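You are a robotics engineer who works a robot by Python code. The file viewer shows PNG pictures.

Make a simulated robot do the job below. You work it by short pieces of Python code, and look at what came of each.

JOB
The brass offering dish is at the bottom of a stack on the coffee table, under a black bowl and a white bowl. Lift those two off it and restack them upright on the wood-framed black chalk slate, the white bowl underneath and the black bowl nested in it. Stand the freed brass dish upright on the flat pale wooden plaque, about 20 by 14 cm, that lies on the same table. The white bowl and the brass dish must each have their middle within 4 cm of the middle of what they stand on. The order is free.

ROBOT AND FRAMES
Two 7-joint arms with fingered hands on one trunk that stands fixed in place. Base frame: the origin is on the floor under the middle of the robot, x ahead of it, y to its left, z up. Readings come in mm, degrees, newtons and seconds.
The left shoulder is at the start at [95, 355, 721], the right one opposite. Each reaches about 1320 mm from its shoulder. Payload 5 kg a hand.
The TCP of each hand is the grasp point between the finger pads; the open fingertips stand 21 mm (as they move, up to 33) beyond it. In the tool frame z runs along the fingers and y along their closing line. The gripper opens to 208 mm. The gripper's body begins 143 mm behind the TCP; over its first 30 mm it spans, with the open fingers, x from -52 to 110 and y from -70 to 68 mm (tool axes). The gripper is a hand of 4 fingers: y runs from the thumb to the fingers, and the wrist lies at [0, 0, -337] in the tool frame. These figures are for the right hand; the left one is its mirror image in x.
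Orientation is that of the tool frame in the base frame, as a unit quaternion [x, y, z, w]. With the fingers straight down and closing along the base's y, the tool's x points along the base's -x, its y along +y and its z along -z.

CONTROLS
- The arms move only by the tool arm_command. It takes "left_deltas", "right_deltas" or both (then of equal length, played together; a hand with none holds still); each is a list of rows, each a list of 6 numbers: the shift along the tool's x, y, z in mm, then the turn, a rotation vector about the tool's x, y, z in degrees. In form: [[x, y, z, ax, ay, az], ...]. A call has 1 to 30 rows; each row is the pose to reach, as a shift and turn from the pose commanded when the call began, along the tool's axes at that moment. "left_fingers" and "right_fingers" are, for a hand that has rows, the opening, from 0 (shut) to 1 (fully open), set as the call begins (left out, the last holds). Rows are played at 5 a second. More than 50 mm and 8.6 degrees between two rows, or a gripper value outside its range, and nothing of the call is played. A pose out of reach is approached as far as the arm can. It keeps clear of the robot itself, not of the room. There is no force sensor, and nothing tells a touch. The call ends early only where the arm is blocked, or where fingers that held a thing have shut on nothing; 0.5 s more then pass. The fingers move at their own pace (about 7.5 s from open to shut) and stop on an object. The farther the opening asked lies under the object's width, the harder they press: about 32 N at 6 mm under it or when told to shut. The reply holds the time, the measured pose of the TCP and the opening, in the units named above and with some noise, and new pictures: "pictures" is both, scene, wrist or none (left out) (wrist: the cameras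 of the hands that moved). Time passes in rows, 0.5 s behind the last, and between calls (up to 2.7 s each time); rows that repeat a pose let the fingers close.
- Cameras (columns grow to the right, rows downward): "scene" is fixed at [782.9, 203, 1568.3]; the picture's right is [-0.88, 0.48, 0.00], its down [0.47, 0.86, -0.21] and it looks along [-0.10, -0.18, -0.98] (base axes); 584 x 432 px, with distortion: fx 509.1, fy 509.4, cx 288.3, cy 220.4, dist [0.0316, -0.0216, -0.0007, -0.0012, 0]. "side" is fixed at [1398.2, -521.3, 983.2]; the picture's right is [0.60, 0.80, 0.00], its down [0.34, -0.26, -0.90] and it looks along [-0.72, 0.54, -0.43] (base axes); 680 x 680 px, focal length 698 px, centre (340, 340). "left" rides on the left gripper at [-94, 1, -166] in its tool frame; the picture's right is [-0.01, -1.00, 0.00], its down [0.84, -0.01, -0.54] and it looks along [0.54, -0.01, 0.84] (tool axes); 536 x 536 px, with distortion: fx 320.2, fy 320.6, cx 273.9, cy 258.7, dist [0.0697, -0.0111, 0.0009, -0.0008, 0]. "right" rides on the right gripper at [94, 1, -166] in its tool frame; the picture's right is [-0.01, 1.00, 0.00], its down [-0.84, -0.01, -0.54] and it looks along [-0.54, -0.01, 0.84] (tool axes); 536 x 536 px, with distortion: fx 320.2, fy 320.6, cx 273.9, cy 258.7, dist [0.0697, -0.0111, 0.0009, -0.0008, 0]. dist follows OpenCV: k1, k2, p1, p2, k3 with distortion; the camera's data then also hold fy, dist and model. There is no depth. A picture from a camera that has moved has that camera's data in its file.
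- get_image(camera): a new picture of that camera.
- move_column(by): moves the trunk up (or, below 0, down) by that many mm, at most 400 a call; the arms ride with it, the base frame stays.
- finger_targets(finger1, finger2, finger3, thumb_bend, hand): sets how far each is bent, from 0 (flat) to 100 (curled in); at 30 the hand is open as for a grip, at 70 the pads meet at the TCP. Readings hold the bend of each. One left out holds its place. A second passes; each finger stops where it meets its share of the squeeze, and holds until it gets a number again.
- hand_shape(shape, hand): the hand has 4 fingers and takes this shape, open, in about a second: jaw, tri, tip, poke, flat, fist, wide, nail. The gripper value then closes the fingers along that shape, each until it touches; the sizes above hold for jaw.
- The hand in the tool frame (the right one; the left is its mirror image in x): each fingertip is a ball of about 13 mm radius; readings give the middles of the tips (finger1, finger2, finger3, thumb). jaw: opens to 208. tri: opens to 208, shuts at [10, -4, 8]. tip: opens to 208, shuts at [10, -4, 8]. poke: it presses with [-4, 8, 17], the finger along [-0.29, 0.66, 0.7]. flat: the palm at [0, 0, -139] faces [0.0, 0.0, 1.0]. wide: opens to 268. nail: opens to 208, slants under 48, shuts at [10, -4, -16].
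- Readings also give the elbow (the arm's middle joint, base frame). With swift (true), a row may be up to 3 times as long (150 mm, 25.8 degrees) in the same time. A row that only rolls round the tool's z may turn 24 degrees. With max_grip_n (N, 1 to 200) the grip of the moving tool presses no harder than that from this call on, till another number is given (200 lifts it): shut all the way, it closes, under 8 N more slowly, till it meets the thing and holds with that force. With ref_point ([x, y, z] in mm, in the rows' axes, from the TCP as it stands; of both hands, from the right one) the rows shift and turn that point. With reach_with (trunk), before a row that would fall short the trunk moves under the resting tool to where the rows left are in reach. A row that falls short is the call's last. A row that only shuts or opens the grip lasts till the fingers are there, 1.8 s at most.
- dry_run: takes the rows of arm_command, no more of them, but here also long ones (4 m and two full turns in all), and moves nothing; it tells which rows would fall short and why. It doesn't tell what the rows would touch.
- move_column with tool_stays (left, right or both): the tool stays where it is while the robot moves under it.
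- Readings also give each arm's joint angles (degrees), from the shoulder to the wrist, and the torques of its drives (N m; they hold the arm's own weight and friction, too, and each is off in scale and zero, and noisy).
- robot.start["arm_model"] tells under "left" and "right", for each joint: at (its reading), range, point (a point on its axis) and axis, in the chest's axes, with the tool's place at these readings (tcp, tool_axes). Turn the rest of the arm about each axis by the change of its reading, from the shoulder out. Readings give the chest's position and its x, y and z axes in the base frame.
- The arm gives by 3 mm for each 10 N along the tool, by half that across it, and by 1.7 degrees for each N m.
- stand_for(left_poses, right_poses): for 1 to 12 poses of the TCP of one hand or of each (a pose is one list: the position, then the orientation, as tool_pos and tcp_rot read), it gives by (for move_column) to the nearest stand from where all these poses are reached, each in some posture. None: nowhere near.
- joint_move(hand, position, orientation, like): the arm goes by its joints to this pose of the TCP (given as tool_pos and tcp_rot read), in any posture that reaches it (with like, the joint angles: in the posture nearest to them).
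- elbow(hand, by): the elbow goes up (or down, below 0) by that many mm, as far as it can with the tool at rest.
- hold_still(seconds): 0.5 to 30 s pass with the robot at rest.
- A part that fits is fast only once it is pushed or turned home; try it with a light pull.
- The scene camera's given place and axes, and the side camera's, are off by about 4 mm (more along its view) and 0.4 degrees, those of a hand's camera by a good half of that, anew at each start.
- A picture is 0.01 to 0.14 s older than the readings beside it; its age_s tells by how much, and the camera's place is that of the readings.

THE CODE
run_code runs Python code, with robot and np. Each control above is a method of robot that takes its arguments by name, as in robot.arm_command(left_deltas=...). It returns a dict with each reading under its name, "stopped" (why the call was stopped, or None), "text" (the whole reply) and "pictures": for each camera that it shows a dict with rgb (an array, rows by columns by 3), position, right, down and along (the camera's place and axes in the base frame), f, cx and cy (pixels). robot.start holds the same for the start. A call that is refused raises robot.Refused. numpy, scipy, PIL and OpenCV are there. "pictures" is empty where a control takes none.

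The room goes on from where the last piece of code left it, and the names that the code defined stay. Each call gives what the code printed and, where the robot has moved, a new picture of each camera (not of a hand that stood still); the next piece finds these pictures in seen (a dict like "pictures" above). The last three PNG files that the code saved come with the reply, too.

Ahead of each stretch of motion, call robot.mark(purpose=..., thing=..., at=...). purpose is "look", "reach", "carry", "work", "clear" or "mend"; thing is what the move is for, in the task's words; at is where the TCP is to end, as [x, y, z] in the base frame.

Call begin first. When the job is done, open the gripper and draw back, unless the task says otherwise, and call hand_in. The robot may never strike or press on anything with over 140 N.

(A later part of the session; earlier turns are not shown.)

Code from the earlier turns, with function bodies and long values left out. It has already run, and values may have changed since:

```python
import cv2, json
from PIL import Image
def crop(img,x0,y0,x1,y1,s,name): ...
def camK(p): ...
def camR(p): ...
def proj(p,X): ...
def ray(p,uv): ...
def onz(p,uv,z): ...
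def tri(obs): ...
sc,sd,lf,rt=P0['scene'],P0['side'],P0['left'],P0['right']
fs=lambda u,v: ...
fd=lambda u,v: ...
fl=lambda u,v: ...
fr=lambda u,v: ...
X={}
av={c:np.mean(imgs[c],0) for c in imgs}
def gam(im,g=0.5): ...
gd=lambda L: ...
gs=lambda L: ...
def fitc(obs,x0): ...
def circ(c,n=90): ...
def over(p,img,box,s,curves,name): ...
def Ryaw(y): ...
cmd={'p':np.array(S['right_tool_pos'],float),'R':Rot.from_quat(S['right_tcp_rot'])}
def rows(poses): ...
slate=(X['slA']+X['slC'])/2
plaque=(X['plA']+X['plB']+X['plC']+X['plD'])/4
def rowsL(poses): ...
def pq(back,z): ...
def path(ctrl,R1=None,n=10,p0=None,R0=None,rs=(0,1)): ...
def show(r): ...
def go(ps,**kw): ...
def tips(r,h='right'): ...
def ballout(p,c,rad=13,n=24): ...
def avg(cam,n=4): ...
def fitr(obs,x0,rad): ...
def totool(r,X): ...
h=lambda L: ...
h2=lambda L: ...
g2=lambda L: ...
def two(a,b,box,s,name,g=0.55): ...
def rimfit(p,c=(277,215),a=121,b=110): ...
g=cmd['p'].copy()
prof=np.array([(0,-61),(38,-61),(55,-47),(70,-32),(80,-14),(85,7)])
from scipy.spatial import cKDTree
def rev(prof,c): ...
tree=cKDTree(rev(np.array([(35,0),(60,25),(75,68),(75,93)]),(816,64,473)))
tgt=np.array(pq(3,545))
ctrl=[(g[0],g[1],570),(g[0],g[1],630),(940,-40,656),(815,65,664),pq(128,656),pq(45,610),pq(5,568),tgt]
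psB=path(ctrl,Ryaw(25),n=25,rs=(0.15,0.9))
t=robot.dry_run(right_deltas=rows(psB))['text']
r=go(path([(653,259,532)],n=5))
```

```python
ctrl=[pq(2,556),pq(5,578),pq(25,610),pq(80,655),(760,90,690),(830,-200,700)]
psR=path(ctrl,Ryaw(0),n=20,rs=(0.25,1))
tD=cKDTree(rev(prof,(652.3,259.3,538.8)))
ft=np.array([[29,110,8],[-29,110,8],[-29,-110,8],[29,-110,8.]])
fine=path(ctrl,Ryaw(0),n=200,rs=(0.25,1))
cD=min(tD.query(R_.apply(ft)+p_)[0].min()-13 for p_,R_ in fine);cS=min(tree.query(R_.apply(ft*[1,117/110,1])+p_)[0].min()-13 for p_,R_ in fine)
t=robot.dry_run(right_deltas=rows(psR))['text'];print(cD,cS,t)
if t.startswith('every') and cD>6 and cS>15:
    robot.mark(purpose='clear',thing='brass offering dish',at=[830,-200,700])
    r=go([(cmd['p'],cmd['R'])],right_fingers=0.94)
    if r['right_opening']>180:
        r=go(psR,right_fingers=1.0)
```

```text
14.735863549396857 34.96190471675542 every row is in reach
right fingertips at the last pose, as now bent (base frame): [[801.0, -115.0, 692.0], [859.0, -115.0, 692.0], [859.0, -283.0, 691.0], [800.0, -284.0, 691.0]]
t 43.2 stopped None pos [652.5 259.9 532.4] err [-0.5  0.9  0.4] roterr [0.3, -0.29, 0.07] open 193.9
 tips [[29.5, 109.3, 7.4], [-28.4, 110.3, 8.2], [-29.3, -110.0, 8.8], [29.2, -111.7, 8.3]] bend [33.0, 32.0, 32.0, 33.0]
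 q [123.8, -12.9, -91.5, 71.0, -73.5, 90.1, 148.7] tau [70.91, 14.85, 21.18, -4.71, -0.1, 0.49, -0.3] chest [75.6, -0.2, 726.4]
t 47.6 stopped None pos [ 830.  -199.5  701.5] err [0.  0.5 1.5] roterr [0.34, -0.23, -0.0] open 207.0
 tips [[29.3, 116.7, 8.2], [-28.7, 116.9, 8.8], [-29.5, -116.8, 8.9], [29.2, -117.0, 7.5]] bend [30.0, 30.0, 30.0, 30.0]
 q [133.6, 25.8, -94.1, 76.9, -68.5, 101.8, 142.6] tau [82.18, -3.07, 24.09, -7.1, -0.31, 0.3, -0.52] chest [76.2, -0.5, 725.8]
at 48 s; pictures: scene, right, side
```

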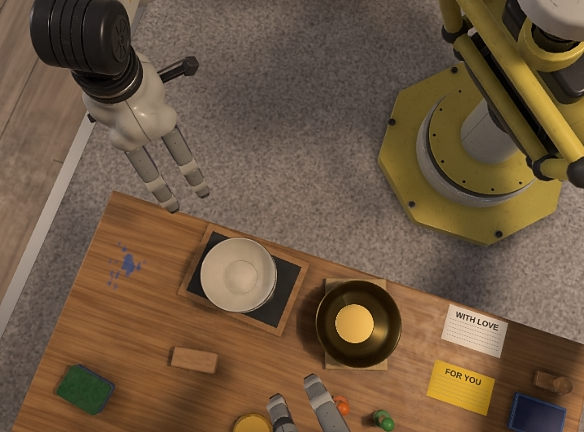

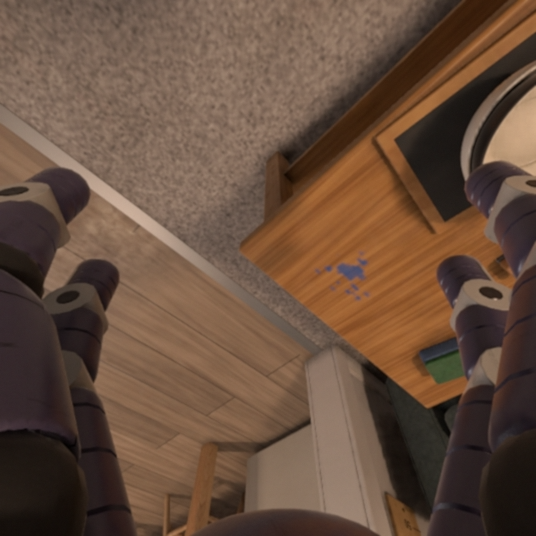

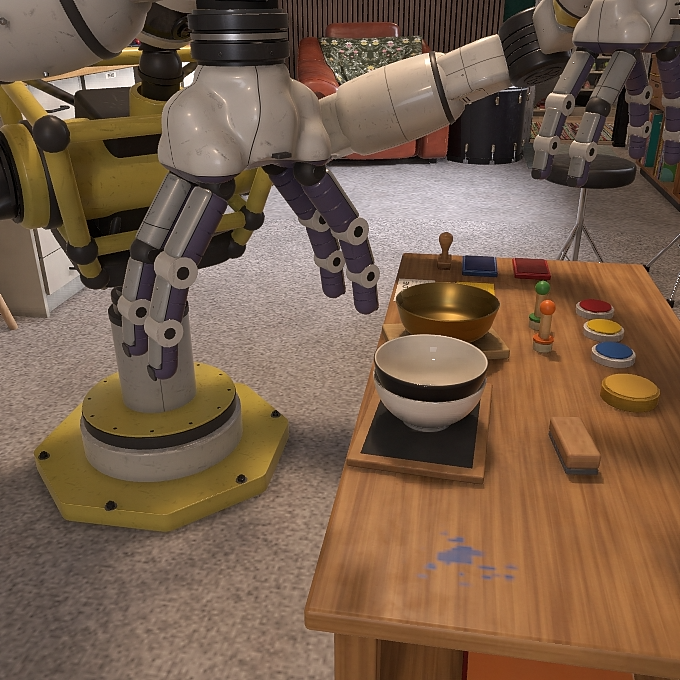

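```python
F={c:avg(c,2) for c in ('side','scene','left')}
cs2=[circ([slate[0],slate[1],541,75],40),circ([slate[0],slate[1],566,75],40),circ([plaque[0],plaque[1],546,85],40)]
over(F['scene'],gam(F['scene']['rgb'],0.7),(165,210,420,385),5,cs2,'a.png')
over(F['side'],gam(F['side']['rgb'],0.7),(340,265,530,490),5,cs2,'b.png')
df=np.abs(F['scene']['rgb']-av['scene']).max(2)
Image.fromarray(cv2.resize(np.clip(df*3,0,255).astype(np.uint8),None,fx=2,fy=2)).save('c.png')
```

```text
at 48 s; pictures: a.png, b.png, c.png
```

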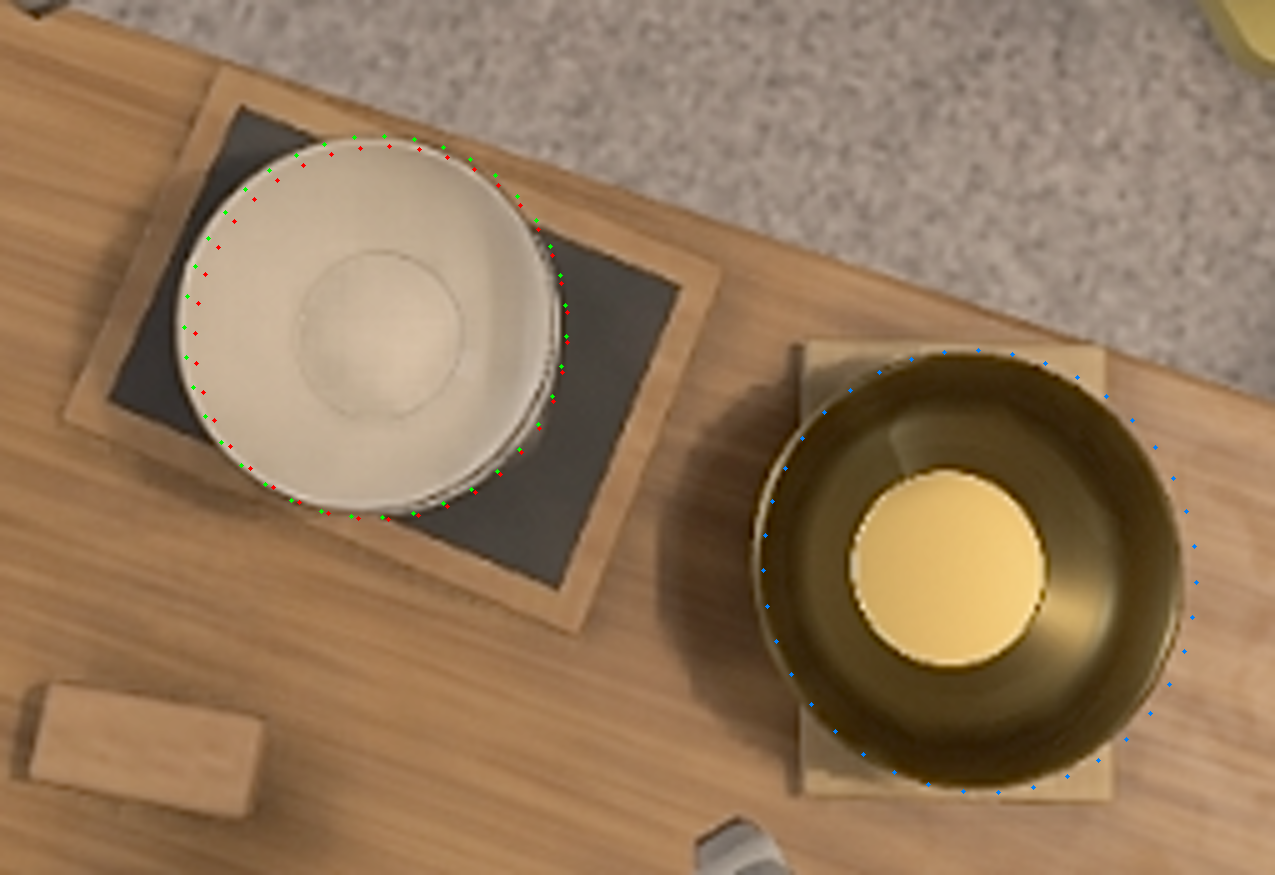

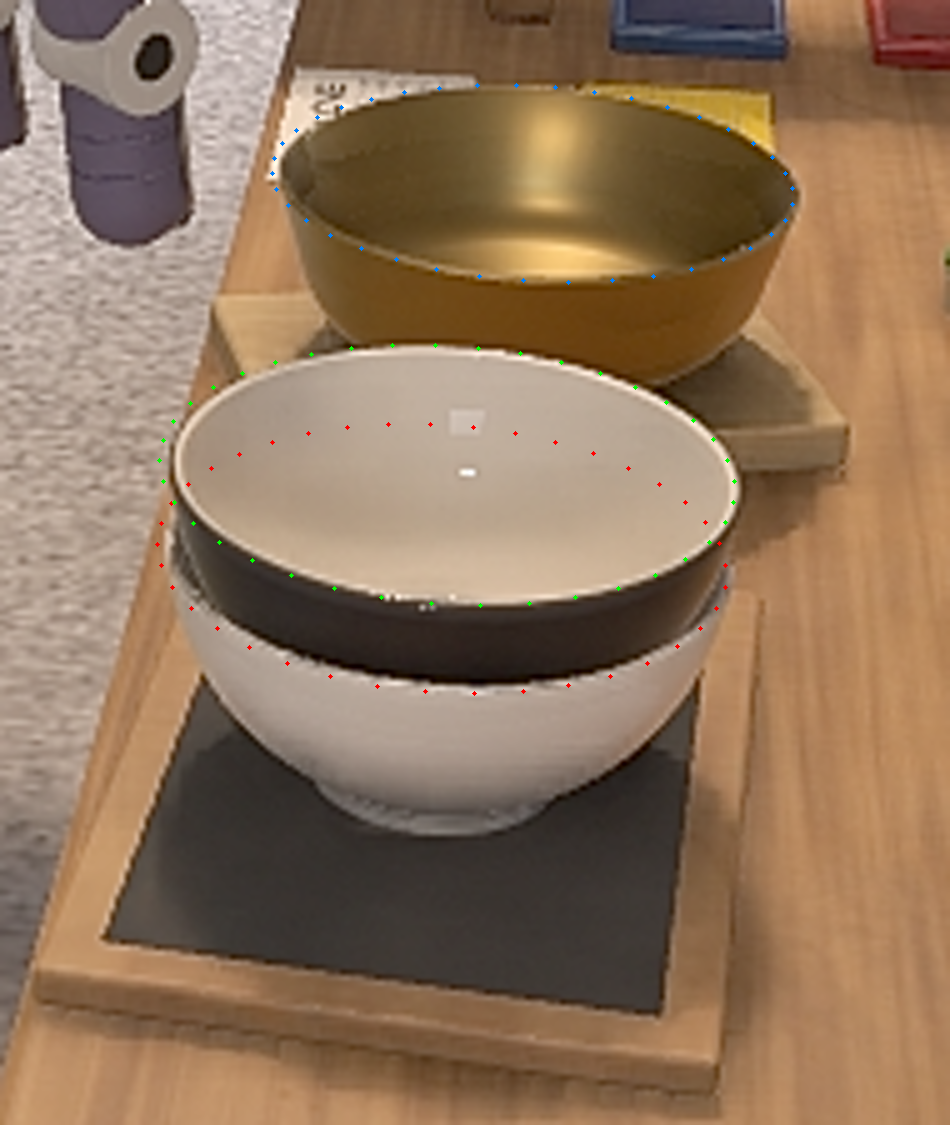

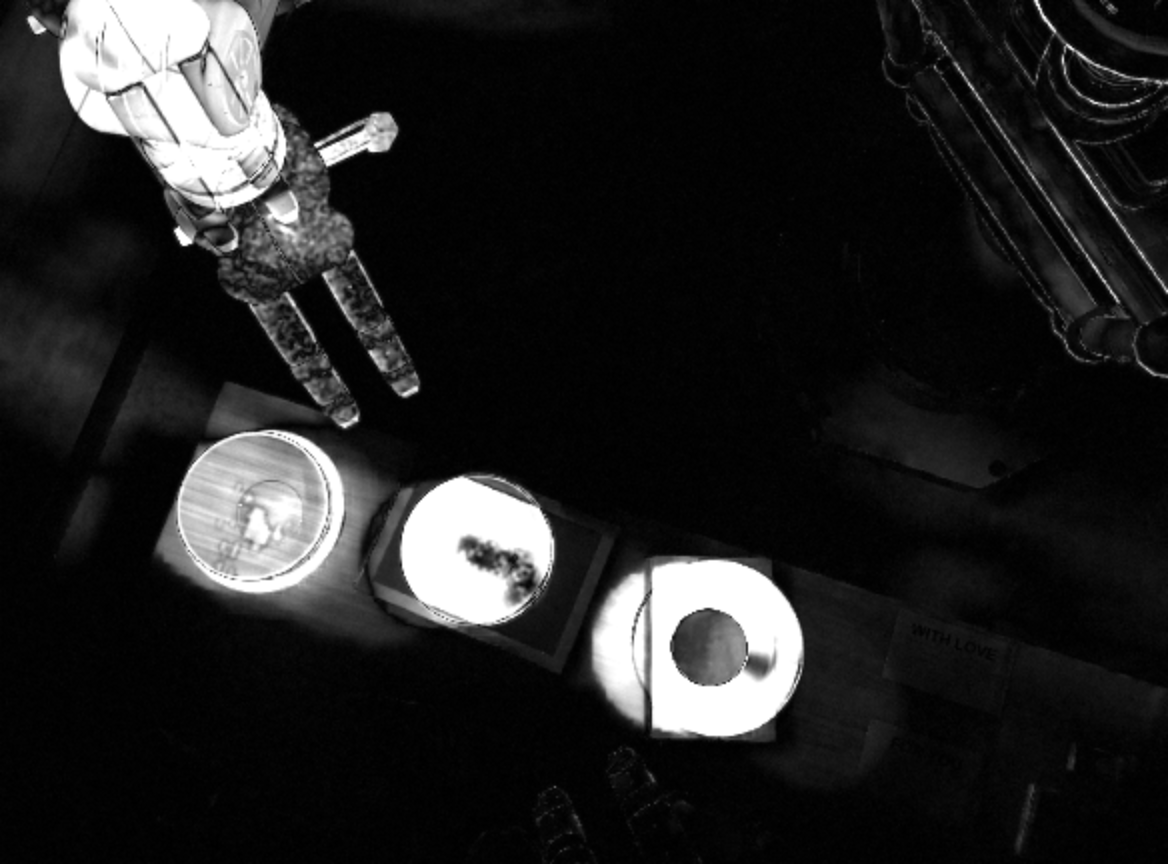

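Request:
hand_in()

```text
Handed in.
```

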